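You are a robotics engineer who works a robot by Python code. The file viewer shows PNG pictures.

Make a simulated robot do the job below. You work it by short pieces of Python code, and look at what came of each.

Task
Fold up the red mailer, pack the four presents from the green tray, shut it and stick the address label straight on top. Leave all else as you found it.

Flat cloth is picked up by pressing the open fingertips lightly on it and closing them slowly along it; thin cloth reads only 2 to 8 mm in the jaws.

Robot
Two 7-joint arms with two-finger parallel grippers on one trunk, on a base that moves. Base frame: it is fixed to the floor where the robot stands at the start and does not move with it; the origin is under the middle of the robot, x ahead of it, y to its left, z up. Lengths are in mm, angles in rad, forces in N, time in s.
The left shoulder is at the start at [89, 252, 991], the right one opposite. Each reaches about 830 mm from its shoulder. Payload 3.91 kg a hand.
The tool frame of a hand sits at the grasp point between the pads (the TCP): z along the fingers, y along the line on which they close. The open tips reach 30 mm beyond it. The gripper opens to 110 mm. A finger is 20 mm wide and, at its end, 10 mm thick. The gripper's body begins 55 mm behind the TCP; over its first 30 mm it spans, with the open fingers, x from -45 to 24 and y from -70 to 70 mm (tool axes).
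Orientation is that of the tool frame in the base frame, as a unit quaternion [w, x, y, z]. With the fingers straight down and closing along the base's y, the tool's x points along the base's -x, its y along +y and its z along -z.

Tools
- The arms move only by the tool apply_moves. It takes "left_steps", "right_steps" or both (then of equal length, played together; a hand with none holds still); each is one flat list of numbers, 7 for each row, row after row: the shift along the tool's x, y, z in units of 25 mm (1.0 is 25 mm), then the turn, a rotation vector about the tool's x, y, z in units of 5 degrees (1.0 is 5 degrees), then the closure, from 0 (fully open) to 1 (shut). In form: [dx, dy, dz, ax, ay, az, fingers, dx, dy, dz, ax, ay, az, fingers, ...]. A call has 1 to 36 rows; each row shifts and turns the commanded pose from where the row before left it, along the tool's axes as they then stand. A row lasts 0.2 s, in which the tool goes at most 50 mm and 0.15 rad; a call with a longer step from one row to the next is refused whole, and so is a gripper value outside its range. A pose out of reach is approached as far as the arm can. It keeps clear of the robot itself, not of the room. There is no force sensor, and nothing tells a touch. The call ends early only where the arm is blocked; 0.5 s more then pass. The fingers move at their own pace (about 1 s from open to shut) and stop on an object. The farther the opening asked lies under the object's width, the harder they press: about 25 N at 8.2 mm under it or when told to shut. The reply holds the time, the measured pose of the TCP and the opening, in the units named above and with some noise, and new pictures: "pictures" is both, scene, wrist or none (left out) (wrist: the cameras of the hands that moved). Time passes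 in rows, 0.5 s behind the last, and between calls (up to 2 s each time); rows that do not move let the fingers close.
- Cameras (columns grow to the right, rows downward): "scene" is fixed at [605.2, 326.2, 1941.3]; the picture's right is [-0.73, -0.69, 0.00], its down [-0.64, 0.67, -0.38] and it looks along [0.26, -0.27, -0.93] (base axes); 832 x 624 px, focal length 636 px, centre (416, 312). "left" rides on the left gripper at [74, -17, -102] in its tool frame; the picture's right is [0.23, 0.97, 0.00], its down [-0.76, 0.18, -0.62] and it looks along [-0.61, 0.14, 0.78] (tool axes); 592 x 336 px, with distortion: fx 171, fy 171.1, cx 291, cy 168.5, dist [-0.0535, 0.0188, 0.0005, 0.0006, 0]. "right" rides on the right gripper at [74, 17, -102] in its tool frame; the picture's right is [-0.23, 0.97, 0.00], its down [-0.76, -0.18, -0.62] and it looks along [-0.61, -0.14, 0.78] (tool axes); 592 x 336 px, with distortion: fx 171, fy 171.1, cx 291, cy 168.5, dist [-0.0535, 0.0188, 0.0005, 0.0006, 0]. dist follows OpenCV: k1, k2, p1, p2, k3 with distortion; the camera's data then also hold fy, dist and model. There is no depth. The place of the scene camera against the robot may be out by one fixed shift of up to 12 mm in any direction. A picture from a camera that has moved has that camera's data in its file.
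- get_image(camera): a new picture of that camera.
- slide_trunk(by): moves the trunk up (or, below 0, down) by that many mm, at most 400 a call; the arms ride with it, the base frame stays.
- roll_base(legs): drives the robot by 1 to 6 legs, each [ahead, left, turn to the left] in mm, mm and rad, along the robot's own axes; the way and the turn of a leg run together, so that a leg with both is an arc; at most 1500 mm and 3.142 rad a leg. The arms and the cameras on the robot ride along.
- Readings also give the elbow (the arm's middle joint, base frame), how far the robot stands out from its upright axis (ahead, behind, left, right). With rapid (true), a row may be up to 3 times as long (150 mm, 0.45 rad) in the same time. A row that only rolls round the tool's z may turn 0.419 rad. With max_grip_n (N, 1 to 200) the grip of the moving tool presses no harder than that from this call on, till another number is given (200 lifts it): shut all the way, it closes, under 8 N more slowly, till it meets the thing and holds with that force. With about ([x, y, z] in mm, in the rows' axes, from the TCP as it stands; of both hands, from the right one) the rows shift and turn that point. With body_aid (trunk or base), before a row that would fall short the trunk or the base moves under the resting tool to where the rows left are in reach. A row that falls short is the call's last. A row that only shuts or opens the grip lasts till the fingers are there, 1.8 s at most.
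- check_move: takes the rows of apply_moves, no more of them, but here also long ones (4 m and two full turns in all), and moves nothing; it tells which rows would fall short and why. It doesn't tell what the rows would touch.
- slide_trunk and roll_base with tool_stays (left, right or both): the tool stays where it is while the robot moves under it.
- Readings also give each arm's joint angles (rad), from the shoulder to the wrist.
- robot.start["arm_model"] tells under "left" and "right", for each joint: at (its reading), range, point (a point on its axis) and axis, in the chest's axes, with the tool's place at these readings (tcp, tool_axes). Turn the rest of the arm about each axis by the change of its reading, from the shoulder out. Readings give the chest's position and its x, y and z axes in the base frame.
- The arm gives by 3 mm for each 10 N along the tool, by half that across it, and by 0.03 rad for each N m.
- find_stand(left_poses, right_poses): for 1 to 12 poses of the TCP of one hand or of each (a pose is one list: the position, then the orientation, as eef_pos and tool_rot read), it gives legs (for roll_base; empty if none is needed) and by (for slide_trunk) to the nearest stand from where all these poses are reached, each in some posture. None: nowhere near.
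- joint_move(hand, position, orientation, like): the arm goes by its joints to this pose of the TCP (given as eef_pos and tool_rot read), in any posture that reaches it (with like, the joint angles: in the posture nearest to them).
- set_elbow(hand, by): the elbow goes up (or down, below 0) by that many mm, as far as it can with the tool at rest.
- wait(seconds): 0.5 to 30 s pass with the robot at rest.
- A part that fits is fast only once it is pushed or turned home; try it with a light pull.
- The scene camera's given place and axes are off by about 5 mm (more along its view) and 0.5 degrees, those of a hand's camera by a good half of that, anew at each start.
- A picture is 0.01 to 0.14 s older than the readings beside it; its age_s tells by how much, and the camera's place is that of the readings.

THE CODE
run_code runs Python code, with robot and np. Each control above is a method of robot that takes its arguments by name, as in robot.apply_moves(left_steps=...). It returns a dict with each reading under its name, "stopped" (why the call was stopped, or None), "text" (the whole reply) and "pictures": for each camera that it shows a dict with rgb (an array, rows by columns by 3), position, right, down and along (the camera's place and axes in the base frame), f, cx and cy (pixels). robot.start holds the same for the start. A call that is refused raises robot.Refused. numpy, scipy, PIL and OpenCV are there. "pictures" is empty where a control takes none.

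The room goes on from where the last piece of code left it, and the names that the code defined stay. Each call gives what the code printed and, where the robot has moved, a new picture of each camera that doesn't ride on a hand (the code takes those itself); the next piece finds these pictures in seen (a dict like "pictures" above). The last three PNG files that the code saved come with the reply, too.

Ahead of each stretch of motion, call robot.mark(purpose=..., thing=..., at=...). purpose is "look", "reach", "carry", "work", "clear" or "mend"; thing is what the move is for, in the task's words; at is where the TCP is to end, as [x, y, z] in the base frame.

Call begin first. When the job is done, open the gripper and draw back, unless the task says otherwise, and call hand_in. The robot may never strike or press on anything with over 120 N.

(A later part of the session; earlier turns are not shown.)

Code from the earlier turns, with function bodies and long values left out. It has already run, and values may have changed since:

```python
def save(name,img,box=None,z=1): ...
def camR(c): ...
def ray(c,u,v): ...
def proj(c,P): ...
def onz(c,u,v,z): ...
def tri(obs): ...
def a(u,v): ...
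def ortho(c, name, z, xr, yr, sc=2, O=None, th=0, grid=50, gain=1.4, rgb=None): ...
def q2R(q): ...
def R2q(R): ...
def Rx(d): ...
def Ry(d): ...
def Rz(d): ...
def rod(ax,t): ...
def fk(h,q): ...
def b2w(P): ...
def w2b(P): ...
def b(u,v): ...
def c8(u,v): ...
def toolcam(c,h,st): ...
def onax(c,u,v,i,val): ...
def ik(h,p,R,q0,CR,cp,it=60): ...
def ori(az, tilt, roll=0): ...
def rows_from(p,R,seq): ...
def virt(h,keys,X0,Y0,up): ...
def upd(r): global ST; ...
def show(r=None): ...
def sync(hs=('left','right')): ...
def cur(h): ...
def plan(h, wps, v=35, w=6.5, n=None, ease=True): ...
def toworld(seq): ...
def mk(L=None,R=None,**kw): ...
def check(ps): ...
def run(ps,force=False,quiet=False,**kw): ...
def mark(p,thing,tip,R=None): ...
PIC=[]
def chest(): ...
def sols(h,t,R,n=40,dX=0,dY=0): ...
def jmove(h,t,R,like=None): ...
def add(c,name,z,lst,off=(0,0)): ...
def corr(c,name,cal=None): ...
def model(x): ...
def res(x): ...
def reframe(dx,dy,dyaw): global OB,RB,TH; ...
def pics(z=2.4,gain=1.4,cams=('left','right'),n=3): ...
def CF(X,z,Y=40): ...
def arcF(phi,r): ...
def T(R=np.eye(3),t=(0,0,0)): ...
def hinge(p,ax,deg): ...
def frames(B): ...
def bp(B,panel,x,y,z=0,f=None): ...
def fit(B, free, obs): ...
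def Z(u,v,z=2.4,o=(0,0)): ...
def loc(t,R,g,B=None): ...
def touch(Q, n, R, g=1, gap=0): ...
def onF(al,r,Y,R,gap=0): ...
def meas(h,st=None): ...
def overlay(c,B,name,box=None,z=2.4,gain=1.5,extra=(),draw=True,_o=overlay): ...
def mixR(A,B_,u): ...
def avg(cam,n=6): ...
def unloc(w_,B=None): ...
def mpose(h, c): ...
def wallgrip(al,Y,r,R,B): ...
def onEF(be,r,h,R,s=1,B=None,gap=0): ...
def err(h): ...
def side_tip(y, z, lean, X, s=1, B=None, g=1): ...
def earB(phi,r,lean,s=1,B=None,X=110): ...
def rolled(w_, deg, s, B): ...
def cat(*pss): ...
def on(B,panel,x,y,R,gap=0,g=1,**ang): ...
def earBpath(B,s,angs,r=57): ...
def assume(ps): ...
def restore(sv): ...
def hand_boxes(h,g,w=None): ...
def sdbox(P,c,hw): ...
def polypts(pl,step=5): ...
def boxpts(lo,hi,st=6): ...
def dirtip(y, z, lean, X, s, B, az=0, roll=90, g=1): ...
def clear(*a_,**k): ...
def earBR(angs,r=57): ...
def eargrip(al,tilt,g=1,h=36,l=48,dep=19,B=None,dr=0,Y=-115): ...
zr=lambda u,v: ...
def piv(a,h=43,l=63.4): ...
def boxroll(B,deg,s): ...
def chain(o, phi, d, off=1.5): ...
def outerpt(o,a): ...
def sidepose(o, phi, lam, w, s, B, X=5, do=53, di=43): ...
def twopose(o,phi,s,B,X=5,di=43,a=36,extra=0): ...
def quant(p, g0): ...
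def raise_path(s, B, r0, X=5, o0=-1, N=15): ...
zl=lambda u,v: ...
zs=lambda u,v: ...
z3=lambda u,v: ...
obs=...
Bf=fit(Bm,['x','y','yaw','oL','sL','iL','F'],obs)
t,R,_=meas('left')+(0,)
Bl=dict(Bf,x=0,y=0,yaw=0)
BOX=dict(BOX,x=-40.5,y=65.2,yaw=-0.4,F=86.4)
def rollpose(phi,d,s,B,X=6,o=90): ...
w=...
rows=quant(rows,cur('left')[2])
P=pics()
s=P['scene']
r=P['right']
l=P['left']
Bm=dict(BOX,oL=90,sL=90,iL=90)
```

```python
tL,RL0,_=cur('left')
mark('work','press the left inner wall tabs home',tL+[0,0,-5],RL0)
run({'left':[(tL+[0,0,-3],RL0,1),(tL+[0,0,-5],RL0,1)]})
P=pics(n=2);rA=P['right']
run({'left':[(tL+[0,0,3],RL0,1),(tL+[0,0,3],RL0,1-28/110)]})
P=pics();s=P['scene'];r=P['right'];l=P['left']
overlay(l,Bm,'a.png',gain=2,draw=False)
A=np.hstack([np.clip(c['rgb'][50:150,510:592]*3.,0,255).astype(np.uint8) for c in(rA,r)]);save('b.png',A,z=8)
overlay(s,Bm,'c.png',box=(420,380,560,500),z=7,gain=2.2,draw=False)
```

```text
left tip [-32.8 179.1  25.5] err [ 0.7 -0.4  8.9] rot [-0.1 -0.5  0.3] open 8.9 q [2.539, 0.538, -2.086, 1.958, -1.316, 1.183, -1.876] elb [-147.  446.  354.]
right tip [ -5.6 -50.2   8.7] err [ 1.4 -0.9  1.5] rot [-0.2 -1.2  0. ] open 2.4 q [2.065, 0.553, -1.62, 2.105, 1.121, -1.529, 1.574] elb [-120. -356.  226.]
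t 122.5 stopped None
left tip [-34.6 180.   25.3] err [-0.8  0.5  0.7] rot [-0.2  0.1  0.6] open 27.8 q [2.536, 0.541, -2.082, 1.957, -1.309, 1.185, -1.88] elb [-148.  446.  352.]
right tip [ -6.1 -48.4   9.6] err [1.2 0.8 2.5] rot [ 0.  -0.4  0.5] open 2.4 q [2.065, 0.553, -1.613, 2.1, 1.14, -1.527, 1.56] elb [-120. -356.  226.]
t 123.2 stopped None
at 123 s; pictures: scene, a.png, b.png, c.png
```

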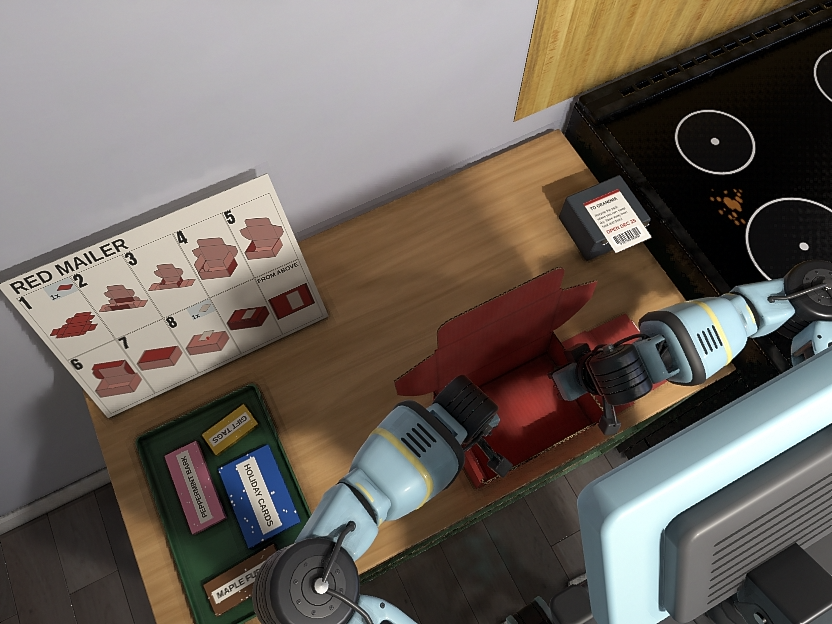

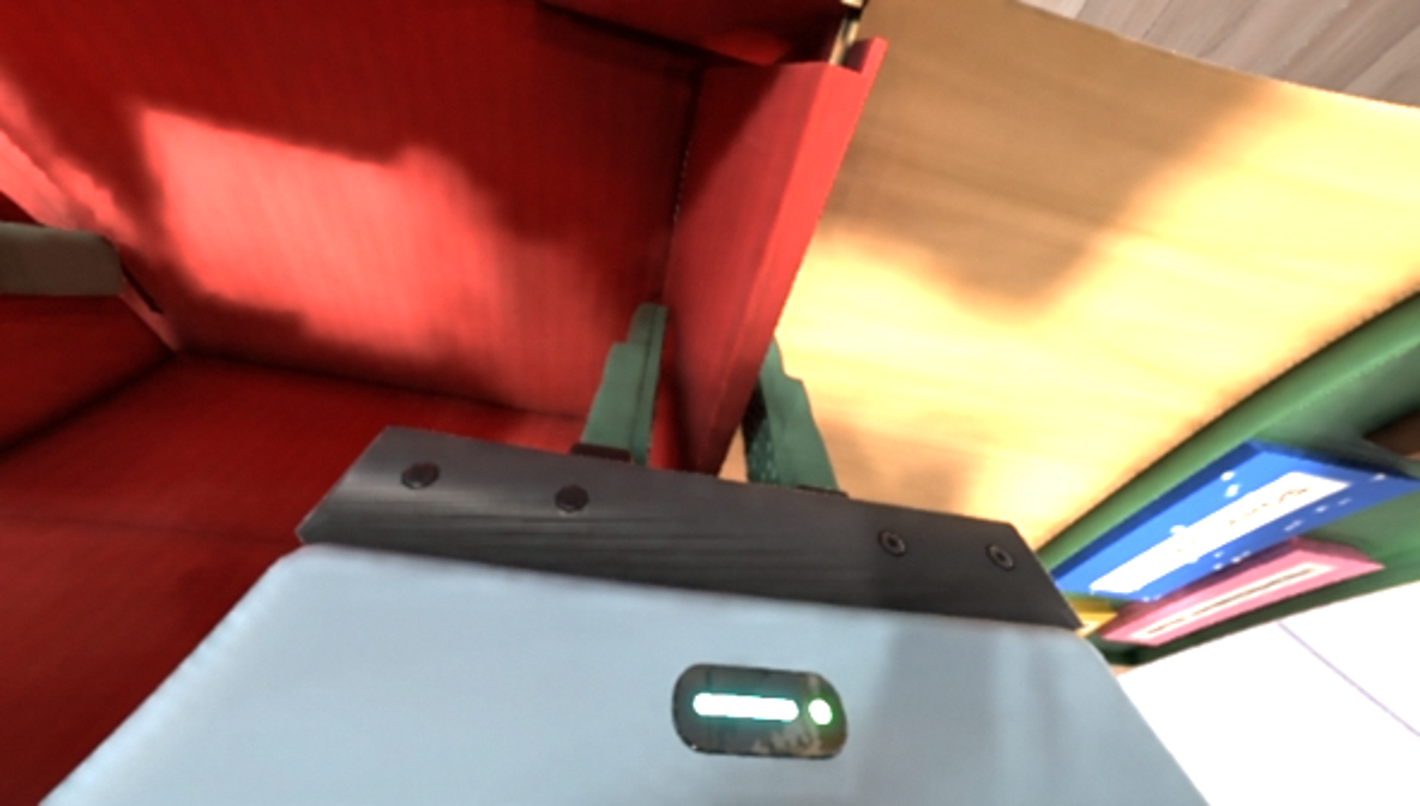

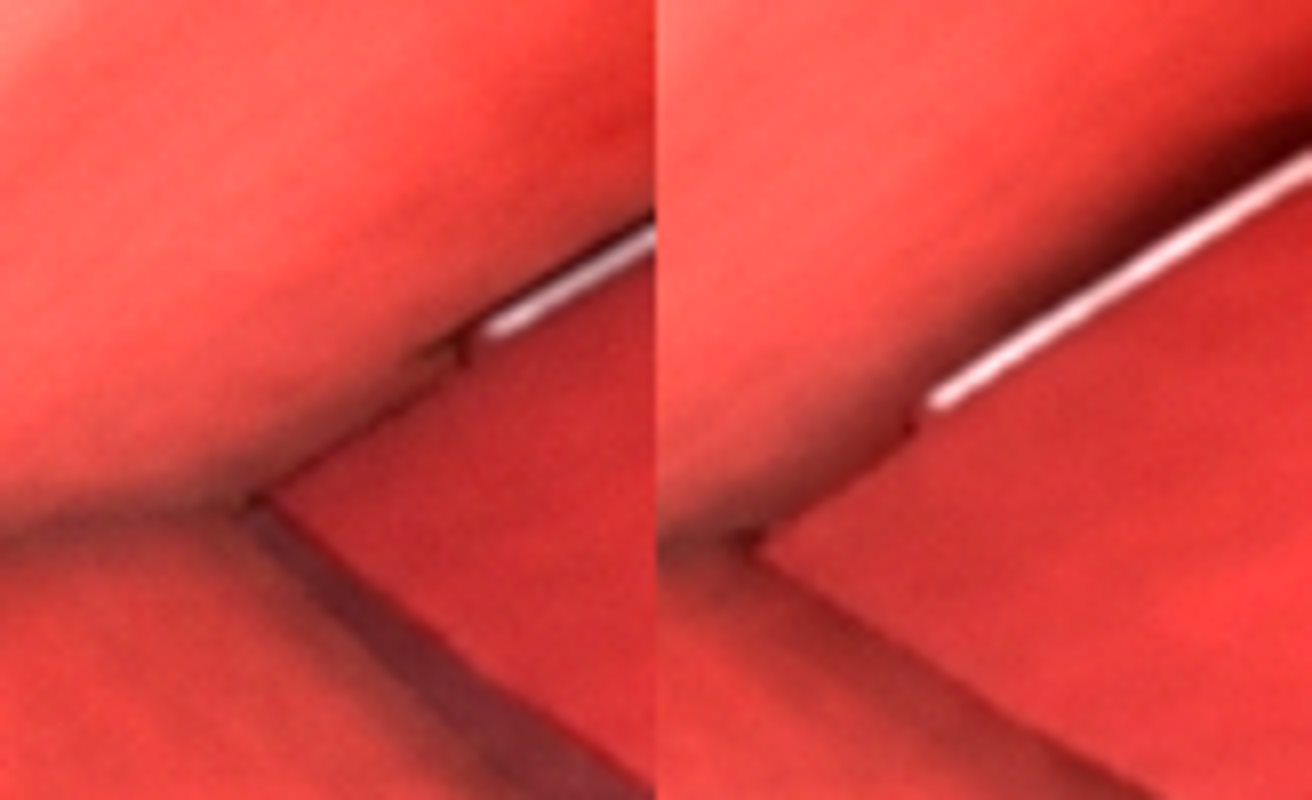

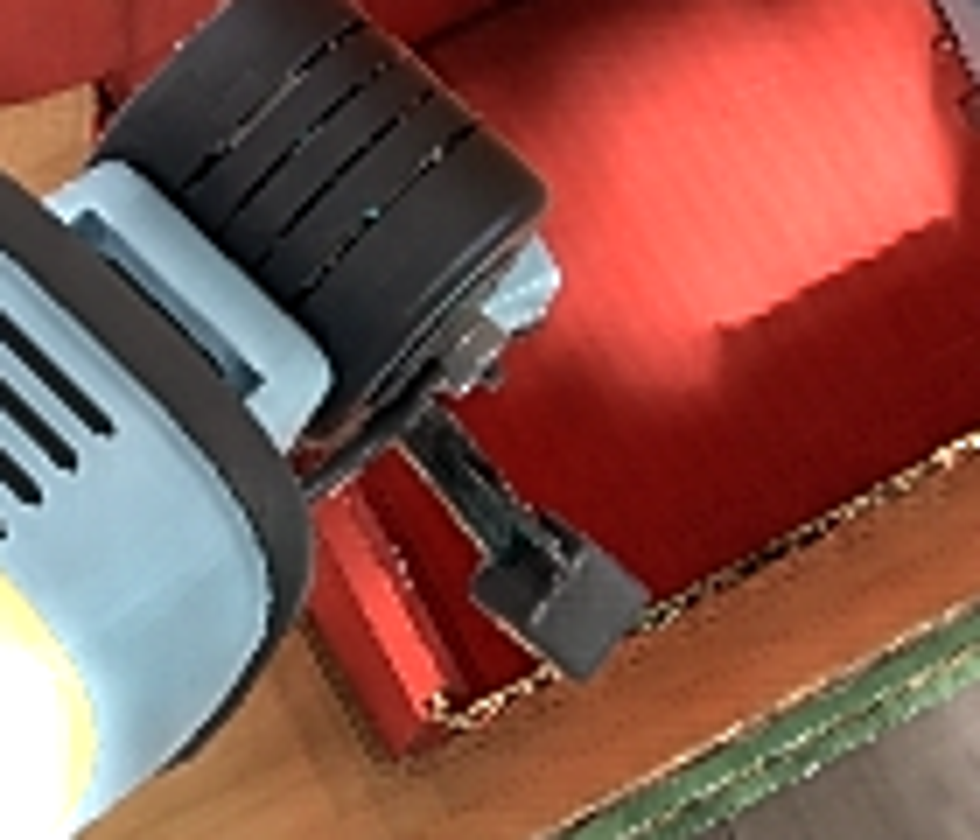

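```python
BOX=dict(BOX,x=-39.5,y=65.2,yaw=-0.3)
def palm(s,B,dz,w,X=25,t=24):
    # fingers astride the double wall, palm edge dz above its top
    h=85*np.cos(np.radians(t))-24*np.sin(np.radians(t))
    return loc([X,s*114.5,82.1+dz-h],ori(0,t,0),1-w/110,B)
Bm=dict(BOX,oL=90,sL=90,iL=90)
a=palm(1,BOX,6,15);print(a[0],[c for c in clear('left',a,Bm,lim=12) if c[0][:3] not in('tip','fin')],[c for c in clear('left',palm(1,BOX,0,9),Bm,lim=8)])
pl=plan('left',[a],n=4,ease=False);pl=[(p[0],p[1],1-w/110) for p,w in zip(pl,(28,28,22,15))]
pl+=[palm(1,BOX,5,8.5),palm(1,BOX,2,8.5),palm(1,BOX,-2,8.5),palm(1,BOX,-6,8.5),palm(1,BOX,-9,8.5)]
mark('work','press the top of the left wall down so the tabs click',pl[-1][0],pl[-1][1])
run({'left':pl})
P=pics();s=P['scene'];r=P['right'];l=P['left']
overlay(l,Bm,'a.png',gain=2,draw=False)
A=np.hstack([np.clip(c['rgb'][50:150,510:592]*3.,0,255).astype(np.uint8) for c in(rA,r)]);save('b.png',A,z=8)
overlay(s,Bm,'c.png',box=(380,280,640,520),z=4,gain=1.8,draw=False)
```

```text
[-13.9  179.57  20.21] [('car+', 'eFL', 8.6), ('car-', 'eFL', 8.1), ('body', 'eFL', 9.4), ('car+', 'oL', -0.5), ('car-', 'oL', 3.6), ('body', 'oL', 6.0), ('car+', 'sL', -0.9), ('car-', 'sL', -0.9), ('body', 'sL', 6.0), ('car+', 'iL', 3.5), ('car-', 'iL', -0.9), ('body', 'iL', 6.1)] [('tip+', 'floor', 7.4), ('tip-', 'floor', 7.3), ('tip+', 'eBL', 3.3), ('fin+', 'eBL', 3.6), ('tip-', 'eBL', 2.3), ('fin-', 'eBL', 2.3), ('fin+', 'eFL', 5.0), ('car+', 'eFL', 2.5), ('fin-', 'eFL', 1.0), ('car-', 'eFL', 2.5), ('body', 'eFL', 3.7), ('tip+', 'oL', -0.5), ('fin+', 'oL', -0.5), ('car+', 'oL', -5.0), ('tip-', 'oL', 6.5), ('fin-', 'oL', 6.5), ('car-', 'oL', 0.5), ('body', 'oL', 0.0), ('fin+', 'sL', -0.5), ('car+', 'sL', -5.5), ('fin-', 'sL', -0.5), ('car-', 'sL', -5.5), ('body', 'sL',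 0.1), ('tip+', 'iL', 6.5), ('fin+', 'iL', 6.5), ('car+', 'iL', 0.5), ('tip-', 'iL', -0.5), ('fin-', 'iL', -0.5), ('car-', 'iL', -5.5), ('body', 'iL', 0.4)]
left tip [-14.3 181.5  16. ] err [-0.5  2.1 10.7] rot [-0.3 -0.3 -0.1] open 9.6 q [2.524, 0.571, -2.138, 2.21, -1.932, 1.114, -1.431] elb [-151.  454.  351.]
right tip [ -4.4 -50.2   8.3] err [ 2.7 -0.8  1.1] rot [-0.1 -0.9 -0.2] open 2.5 q [2.054, 0.555, -1.625, 2.098, 1.117, -1.52, 1.571] elb [-120. -356.  231.]
t 125.9 stopped None
at 126 s; pictures: scene, a.png, b.png, c.png
```

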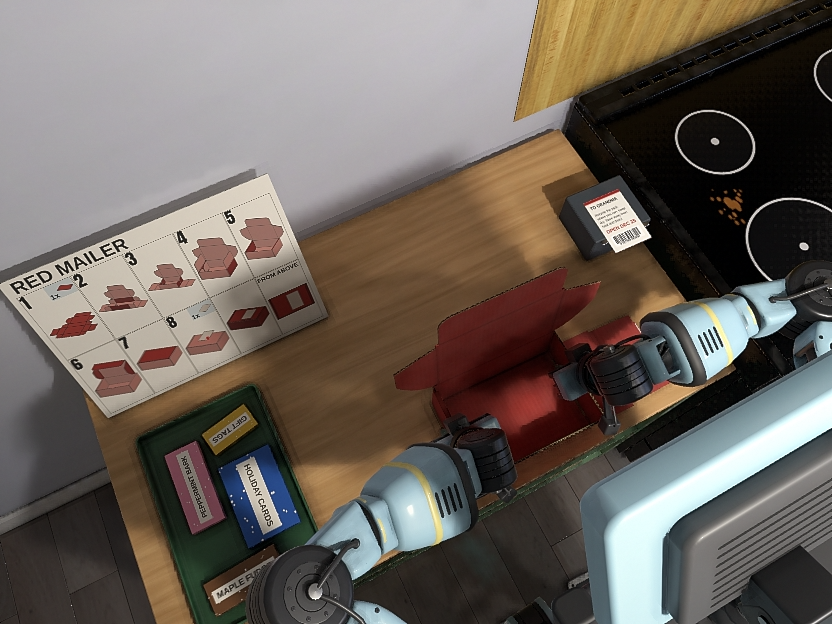

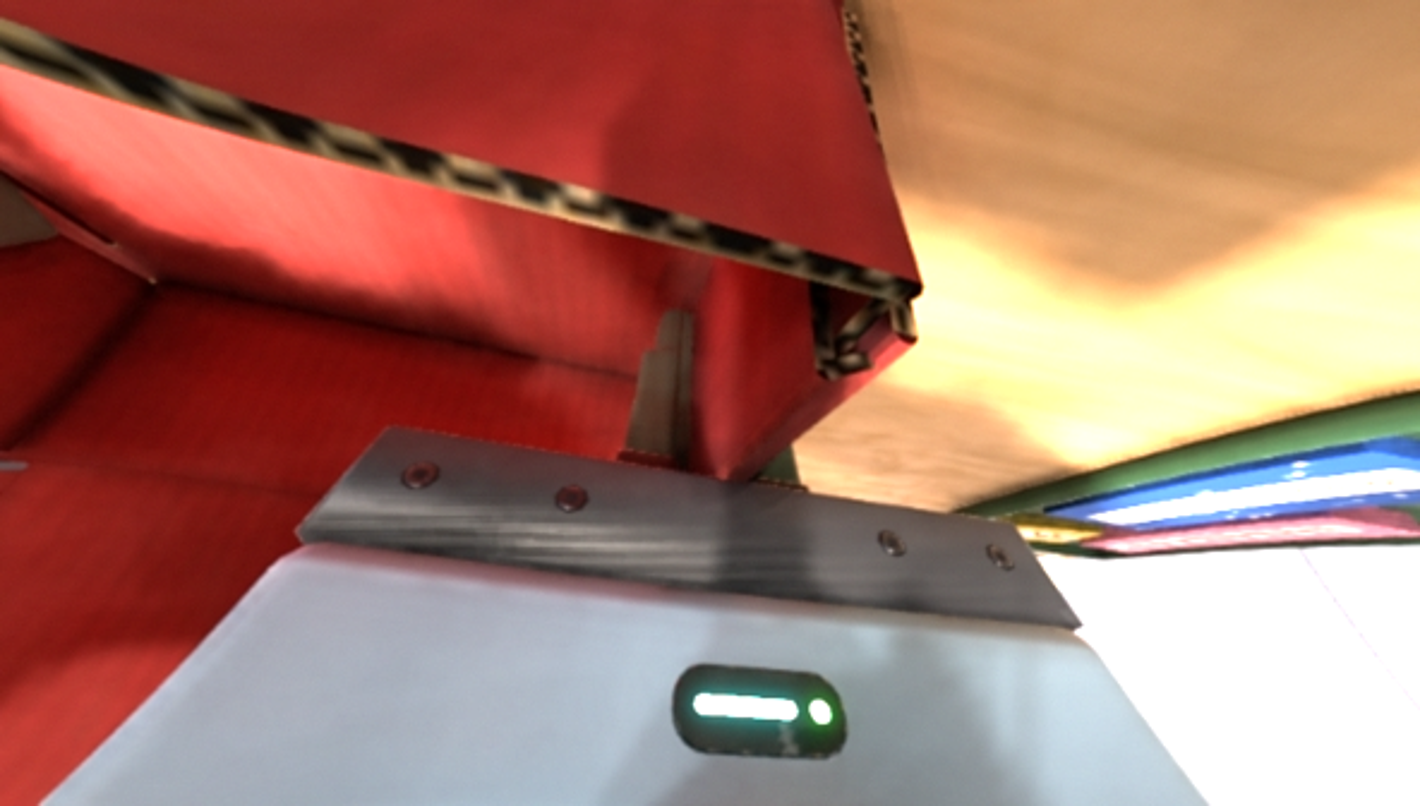

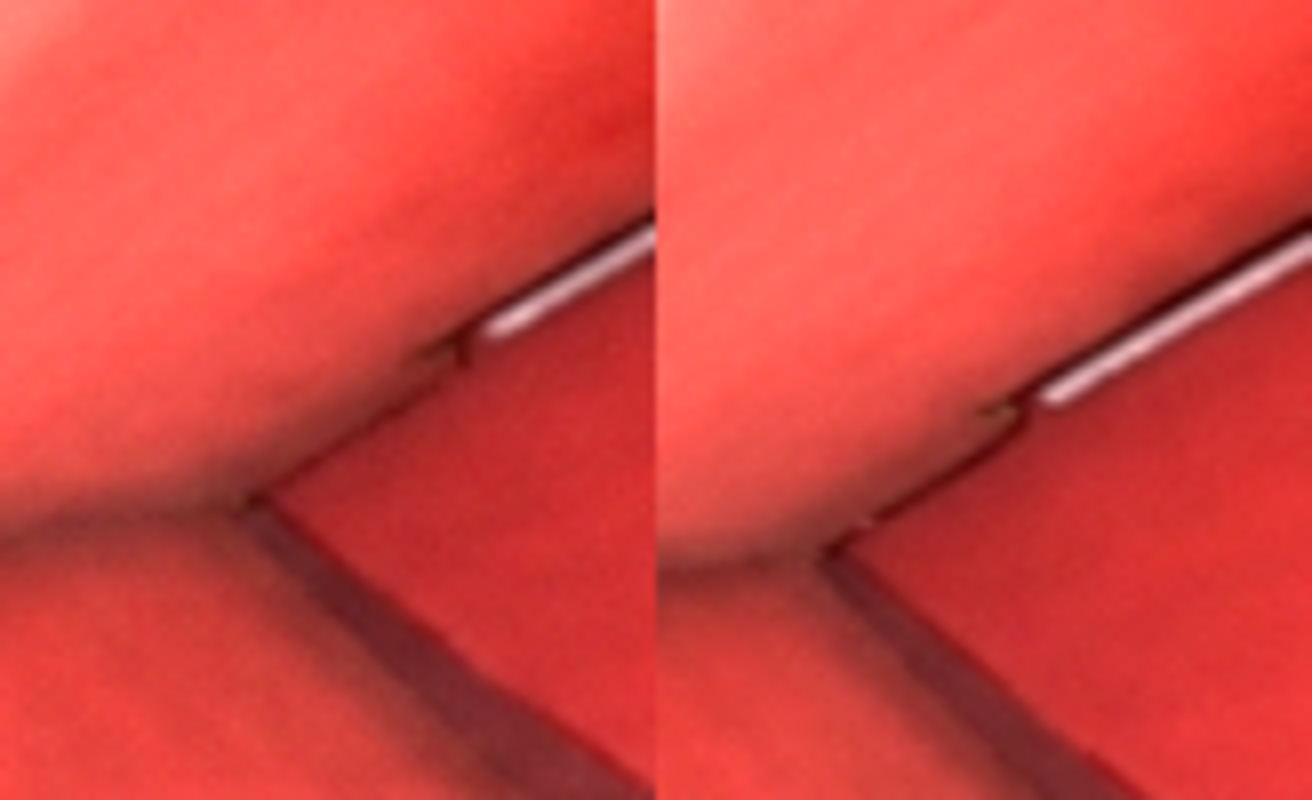

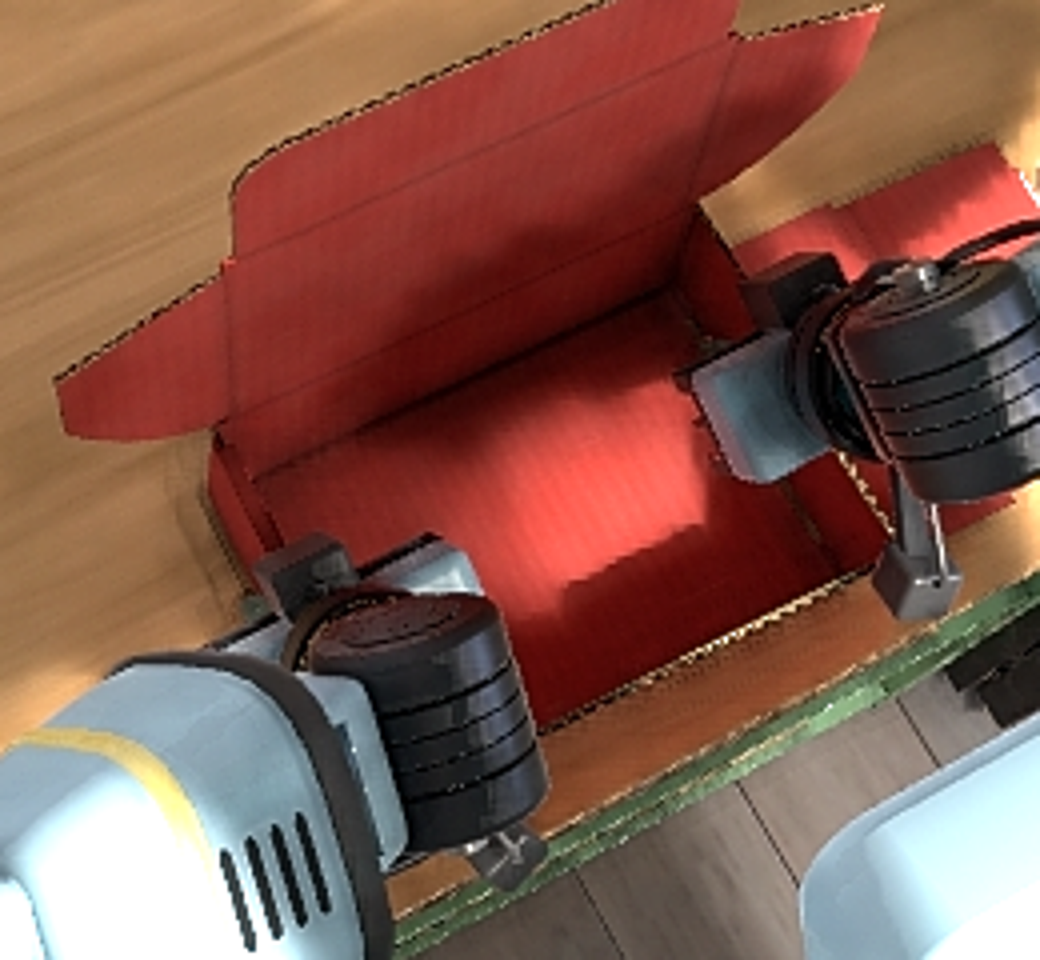

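```python
P=pics(n=6);s=P['scene'];r=P['right'];l=P['left']
overlay(l,Bm,'a.png',box=(300,90,410,185),z=11,gain=2.5,draw=False)
# rectified view of the wall's end section (plane X=-73 of the box)
def section(c,B,X,ys,zs_,k=30,gain=2.5):
    import cv2
    yy,zz=np.meshgrid(np.arange(ys[0],ys[1],1/k*np.sign(ys[1]-ys[0])),np.arange(zs_[1],zs_[0],-1/k))
    Pn=np.stack([np.full(yy.shape,X),yy,zz],-1).reshape(-1,3)@Rz(B['yaw']).T+[B['x'],B['y'],0]
    W=np.array([b2w(np.zeros(3))+ (b2w(e)-b2w(np.zeros(3))) for e in np.eye(3)])-b2w(np.zeros(3))
    uv=proj(c,Pn@W+b2w(np.zeros(3)));uv=np.asarray(uv).reshape(yy.shape+(2,)).astype(np.float32)
    im=cv2.remap(np.clip(c['rgb']*gain,0,255).astype(np.uint8),uv[...,0],uv[...,1],cv2.INTER_CUBIC)
    for y in range(int(min(ys)),int(max(ys))+1):
        if y%5==0: u=int(abs(y-ys[0])*k);cv2.line(im,(u,0),(u,12),(255,255,0),1);cv2.putText(im,str(y),(u+2,24),0,.5,(255,255,0),1)
    for z in range(int(zs_[0]),int(zs_[1])+1):
        if z%5==0: v=int((zs_[1]-z)*k);cv2.line(im,(0,v),(12,v),(255,255,0),1);cv2.putText(im,str(z),(14,v+4),0,.5,(255,255,0),1)
    return im
save('b.png',section(l,BOX,-73,(132,98),(66,96)),z=1)
overlay(r,Bm,'c.png',box=(520,50,592,130),z=12,gain=3.5,draw=False)
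```

```text
at 126 s; pictures: a.png, b.png, c.png
```

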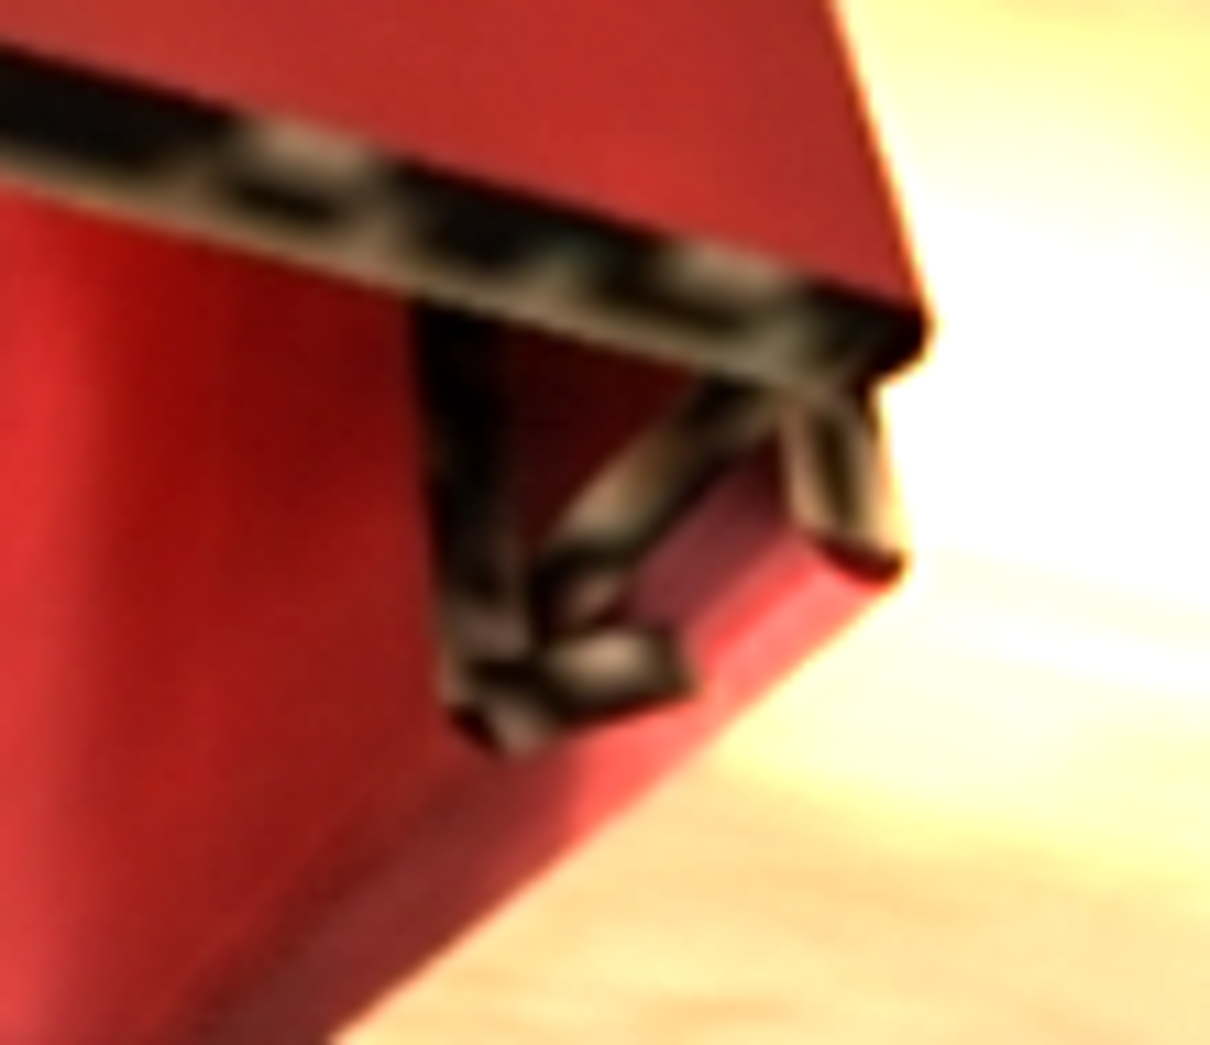

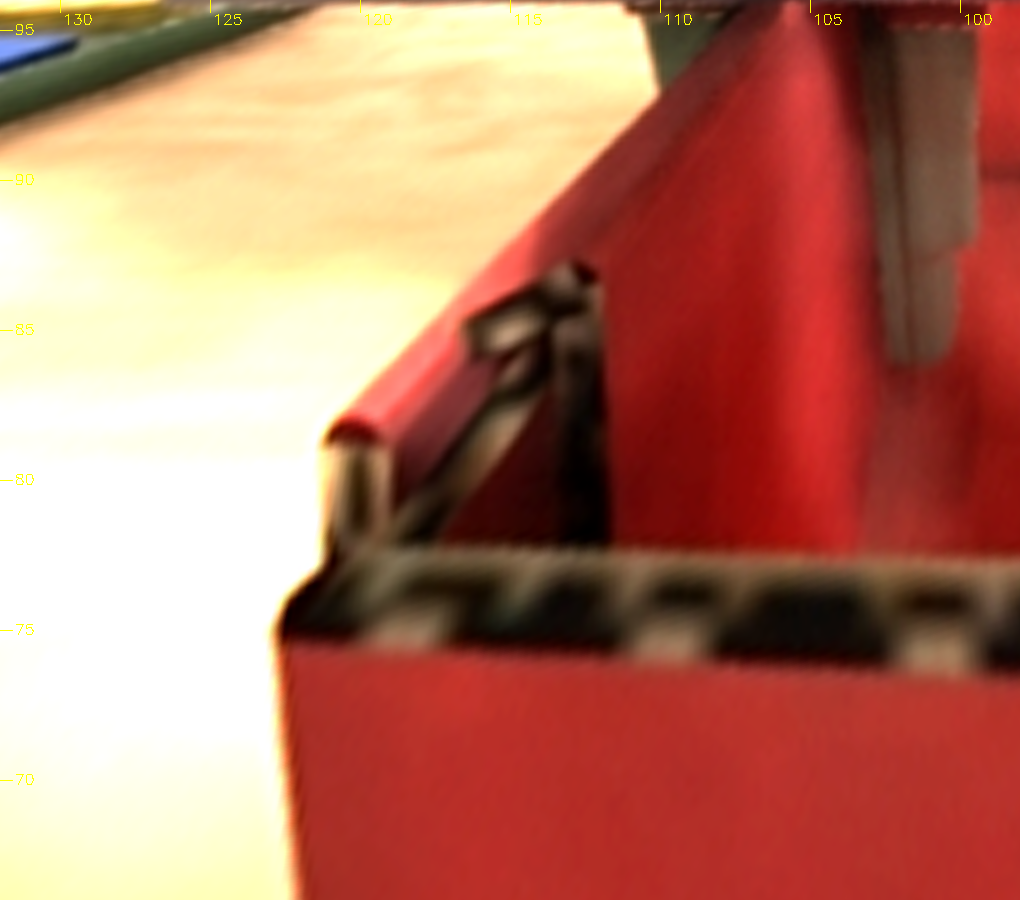

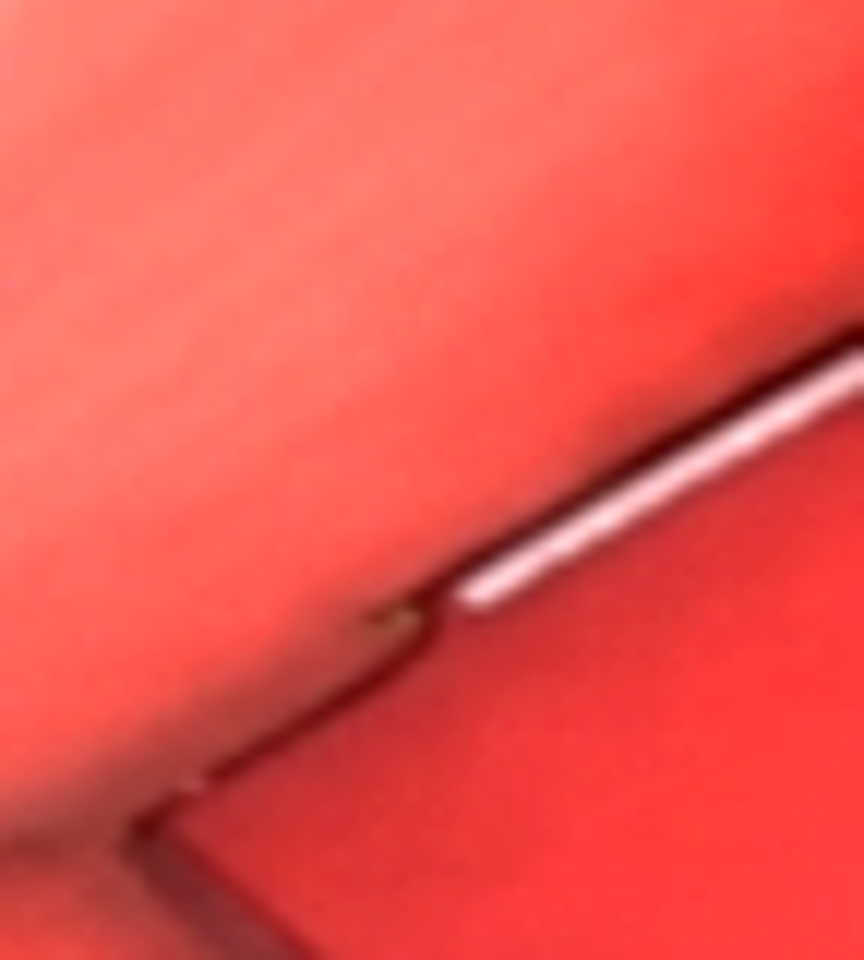

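```python
tR,RR0,_=cur('right')
mark('clear','right back ear of the red mailer',tR+[0,0,3],RR0)
run({'right':[(tR+[1.5,0,1],RR0,1-22/110),(tR+[1.5,0,3],RR0,1-22/110)]})
P=pics(n=4);s=P['scene'];r=P['right'];l=P['left']
save('a.png',section(l,BOX,-73,(132,98),(66,96),k=24),z=1)
overlay(r,Bm,'b.png',box=(520,50,592,130),z=10,gain=3.5,draw=False)
overlay(r,Bm,'c.png',gain=1.6)
```

```text
left tip [-14.6 181.5  15.5] err [-0.7  2.1 10.3] rot [-0.3 -0.1  0.1] open 9.8 q [2.524, 0.569, -2.138, 2.206, -1.927, 1.114, -1.433] elb [-151.  454.  351.]
right tip [ -4.2 -50.7  11.4] err [ 1.8 -1.4  1.4] rot [-0.   0.1  0.3] open 22.5 q [2.058, 0.555, -1.614, 2.084, 1.145, -1.52, 1.548] elb [-121. -354.  231.]
t 127.4 stopped None
at 127 s; pictures: scene, a.png, b.png, c.png
```

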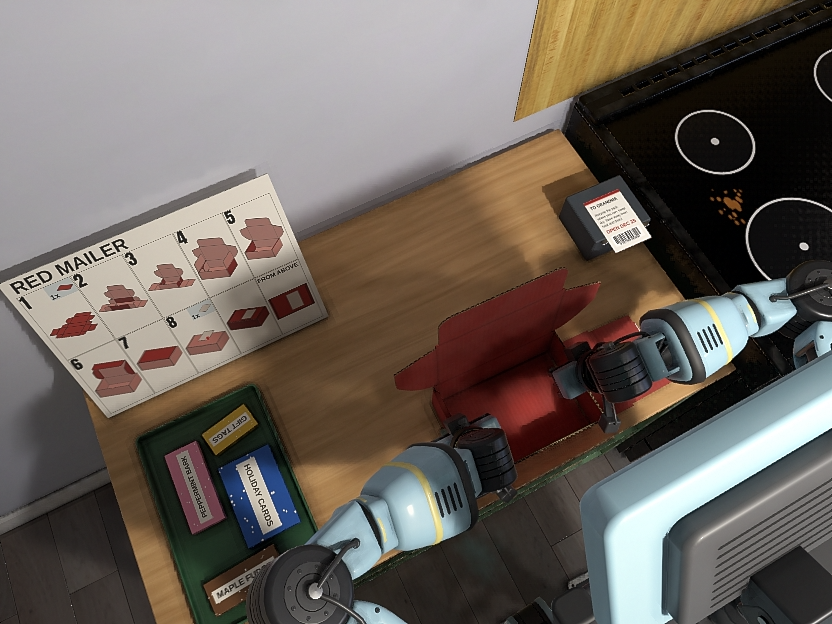

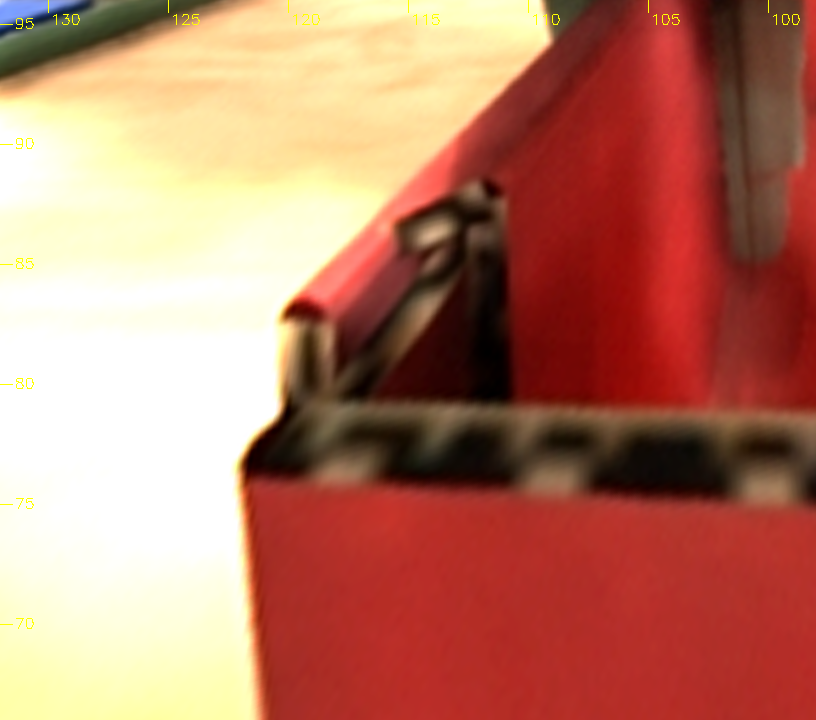

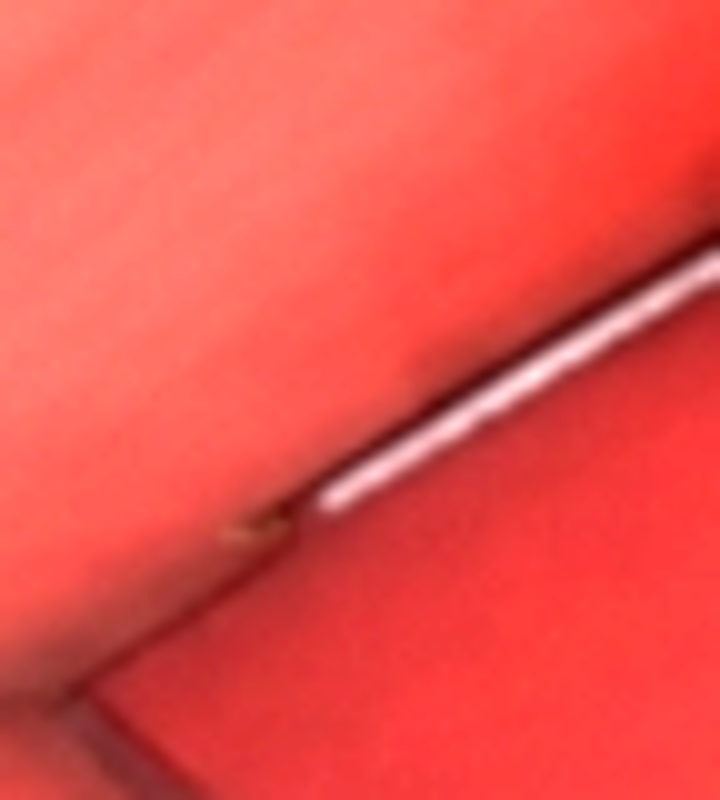

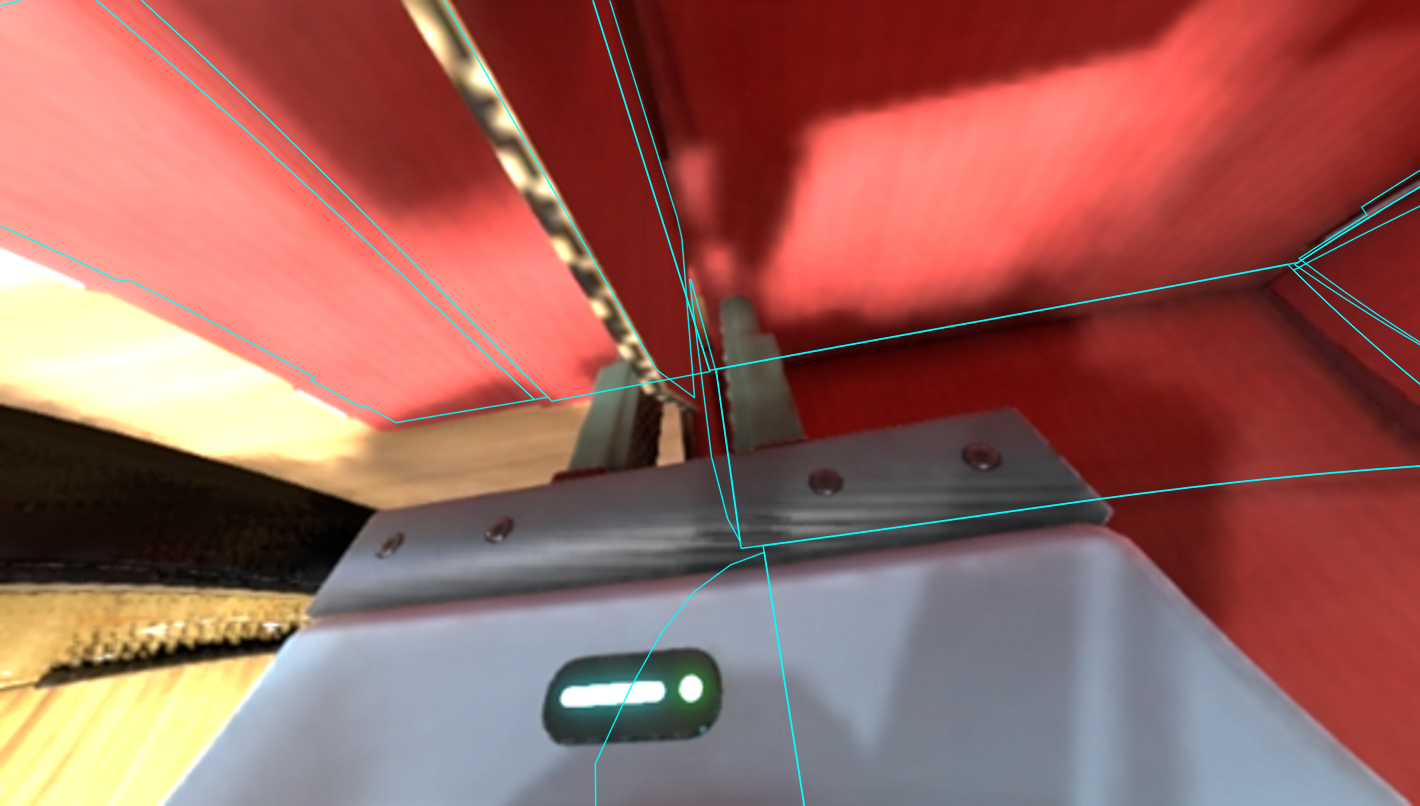

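```python
mark('work','press the left inner wall out and its top down',palm(1,BOX,-12,5)[0],palm(1,BOX,-12,5)[1])
B_=dict(BOX,y=66.5)
run({'left':[palm(1,B_,-3,8.5),palm(1,B_,2.5,8.5),palm(1,B_,2.5,5)]})
P=pics(n=3);rA=P['right'];lA=P['left']
run({'left':[palm(1,B_,-3,5),palm(1,B_,-8,5),palm(1,B_,-12.5,5)]})
P=pics(n=3);s=P['scene'];r=P['right'];l=P['left']
save('a.png',np.hstack([section(c,BOX,-73,(128,104),(70,94),k=24) for c in(lA,l)]),z=1)
A=np.hstack([np.clip(c['rgb'][50:150,510:592]*3.,0,255).astype(np.uint8) for c in(rA,r)]);save('b.png',A,z=8)
```

```text
left tip [-13.3 180.5  18.1] err [ 0.6 -0.5  1.4] rot [-0.1 -0.   0.6] open 9.1 q [2.529, 0.567, -2.131, 2.206, -1.915, 1.122, -1.431] elb [-152.  454.  352.]
right tip [ -5.1 -49.6  10. ] err [ 1.  -0.4  0. ] rot [-0.1  0.2  0.3] open 22.5 q [2.058, 0.555, -1.614, 2.084, 1.145, -1.52, 1.548] elb [-121. -354.  231.]
t 128.6 stopped None
left tip [-15.2 180.3  14.4] err [-1.2 -0.6 12.7] rot [-0.2  0.2  0.5] open 9.2 q [2.517, 0.567, -2.131, 2.196, -1.918, 1.121, -1.436] elb [-152.  456.  350.]
right tip [ -6.  -49.8  11.5] err [ 0.  -0.6  1.5] rot [-0.   0.1  0.3] open 22.5 q [2.056, 0.553, -1.616, 2.084, 1.143, -1.52, 1.548] elb [-121. -354.  231.]
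t 129.4 stopped None
at 130 s; pictures: scene, a.png, b.png
```

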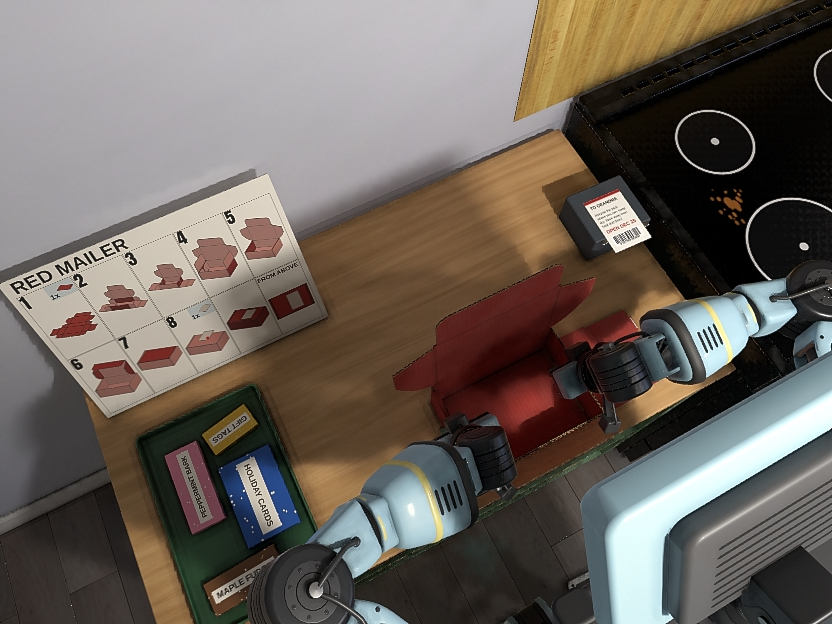

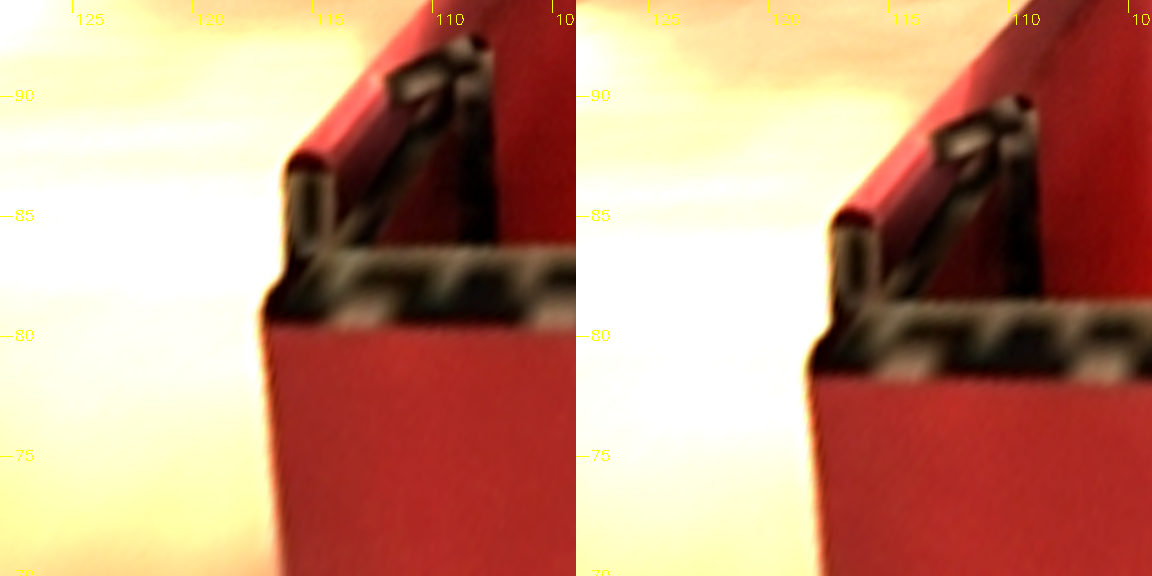

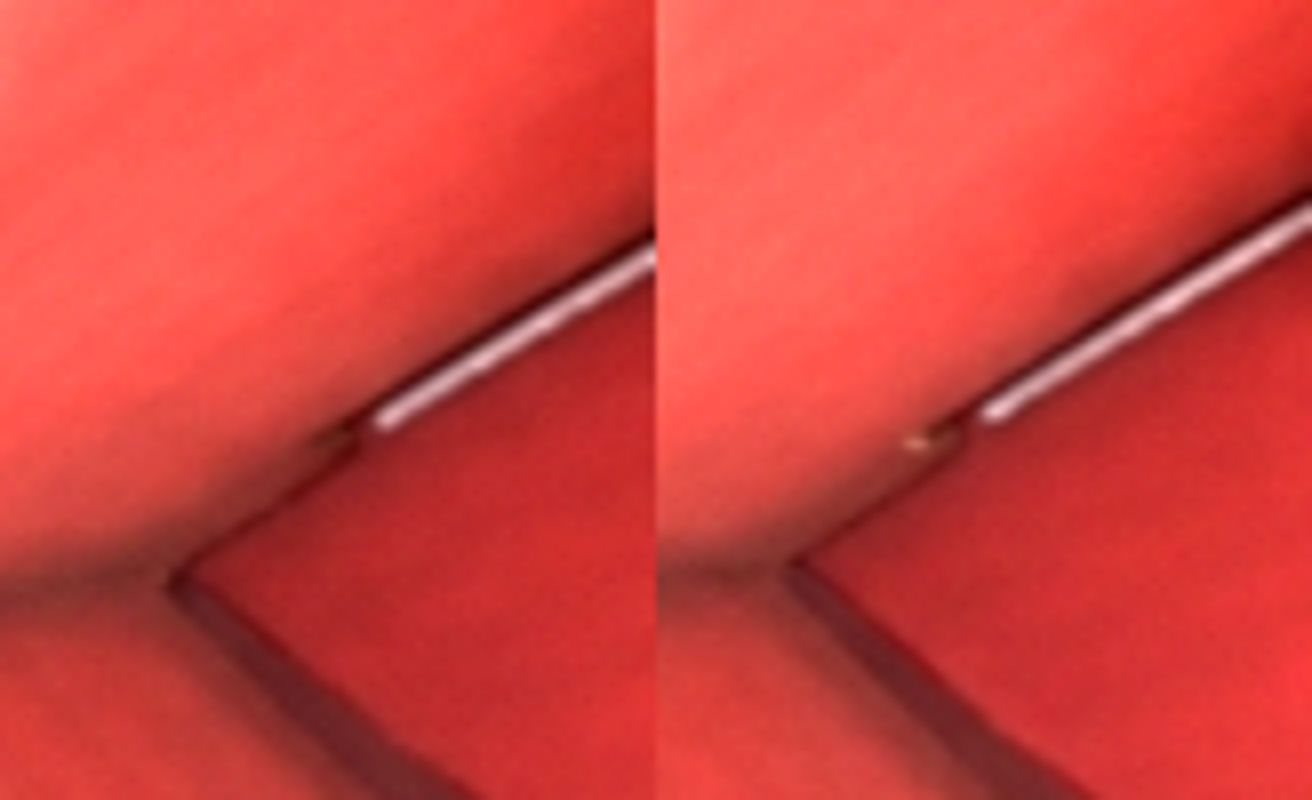

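```python
for i,d in enumerate(PIC[-12:]): print(len(PIC)-12+i,d['st']['time'] if 'time' in d['st'] else [v for k,v in d['st'].items() if 'time' in k],[round(float(v),1) for k,v in d['st'].items() if 'open' in k])
def plan_view(c,B,z,xs,ys,k=14,gain=2.5):
    import cv2
    yy,xx=np.meshgrid(np.arange(ys[0],ys[1],1/k*np.sign(ys[1]-ys[0])),np.arange(xs[1],xs[0],-1/k))
    Pn=np.stack([xx,yy,np.full(yy.shape,z)],-1).reshape(-1,3)@Rz(B['yaw']).T+[B['x'],B['y'],0]
    o=b2w(np.zeros(3));W=np.array([b2w(e)-o for e in np.eye(3)])
    uv=np.asarray(proj(c,Pn@W+o)).reshape(yy.shape+(2,)).astype(np.float32)
    im=cv2.remap(np.clip(c['rgb']*gain,0,255).astype(np.uint8),uv[...,0],uv[...,1],cv2.INTER_CUBIC)
    for y in range(int(min(ys)),int(max(ys))+1):
        if y%5==0: u=int(abs(y-ys[0])*k);cv2.line(im,(u,0),(u,12),(255,255,0),1);cv2.putText(im,str(y),(u+2,24),0,.45,(255,255,0),1)
    for x in range(int(xs[0]),int(xs[1])+1):
        if x%10==0: v=int((xs[1]-x)*k);cv2.line(im,(0,v),(12,v),(255,255,0),1);cv2.putText(im,str(x),(14,v+4),0,.45,(255,255,0),1)
    return im
ids=[i for i,d in enumerate(PIC) if abs([v for k,v in d['st'].items() if 'left' in k and 'open' in k][0]-9)<.15 and i>len(PIC)-12][:2];print(ids)
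save('a.png',np.hstack([plan_view(PIC[i]['left'],BOX,2.5,(-80,0),(128,98),k=12,gain=4.5) for i in ids]),z=1)
# the right rear slot, seen close while the back wall was flat
j=[i for i,d in enumerate(PIC) if abs([v for k,v in d['st'].items() if 'right' in k and 'open' in k][0]-35.1)<.3][-1]
save('b.png',plan_view(PIC[j]['right'],dict(BOX,x=-34,y=64.8,yaw=.2),2.5,(10,90),(-95,-135),k=12,gain=1.3),z=1)
save('c.png',np.hstack([plan_view(c,BOX,2.5,(20,85),(128,92),k=12,gain=3.5) for c in(PIC[ids[0]]['right'],r)]),z=1)
```

```text
33 [] [2.8, 2.7]
34 [] [2.8, 2.7]
35 [] [0.0, 2.5]
36 [] [68.9, 2.5]
37 [] [9.0, 2.4]
38 [] [8.9, 2.4]
39 [] [27.8, 2.4]
40 [] [9.6, 2.5]
41 [] [9.6, 2.5]
42 [] [9.8, 22.5]
43 [] [9.1, 22.5]
44 [] [9.2, 22.5]
[37, 38]
at 130 s; pictures: a.png, b.png, c.png
```

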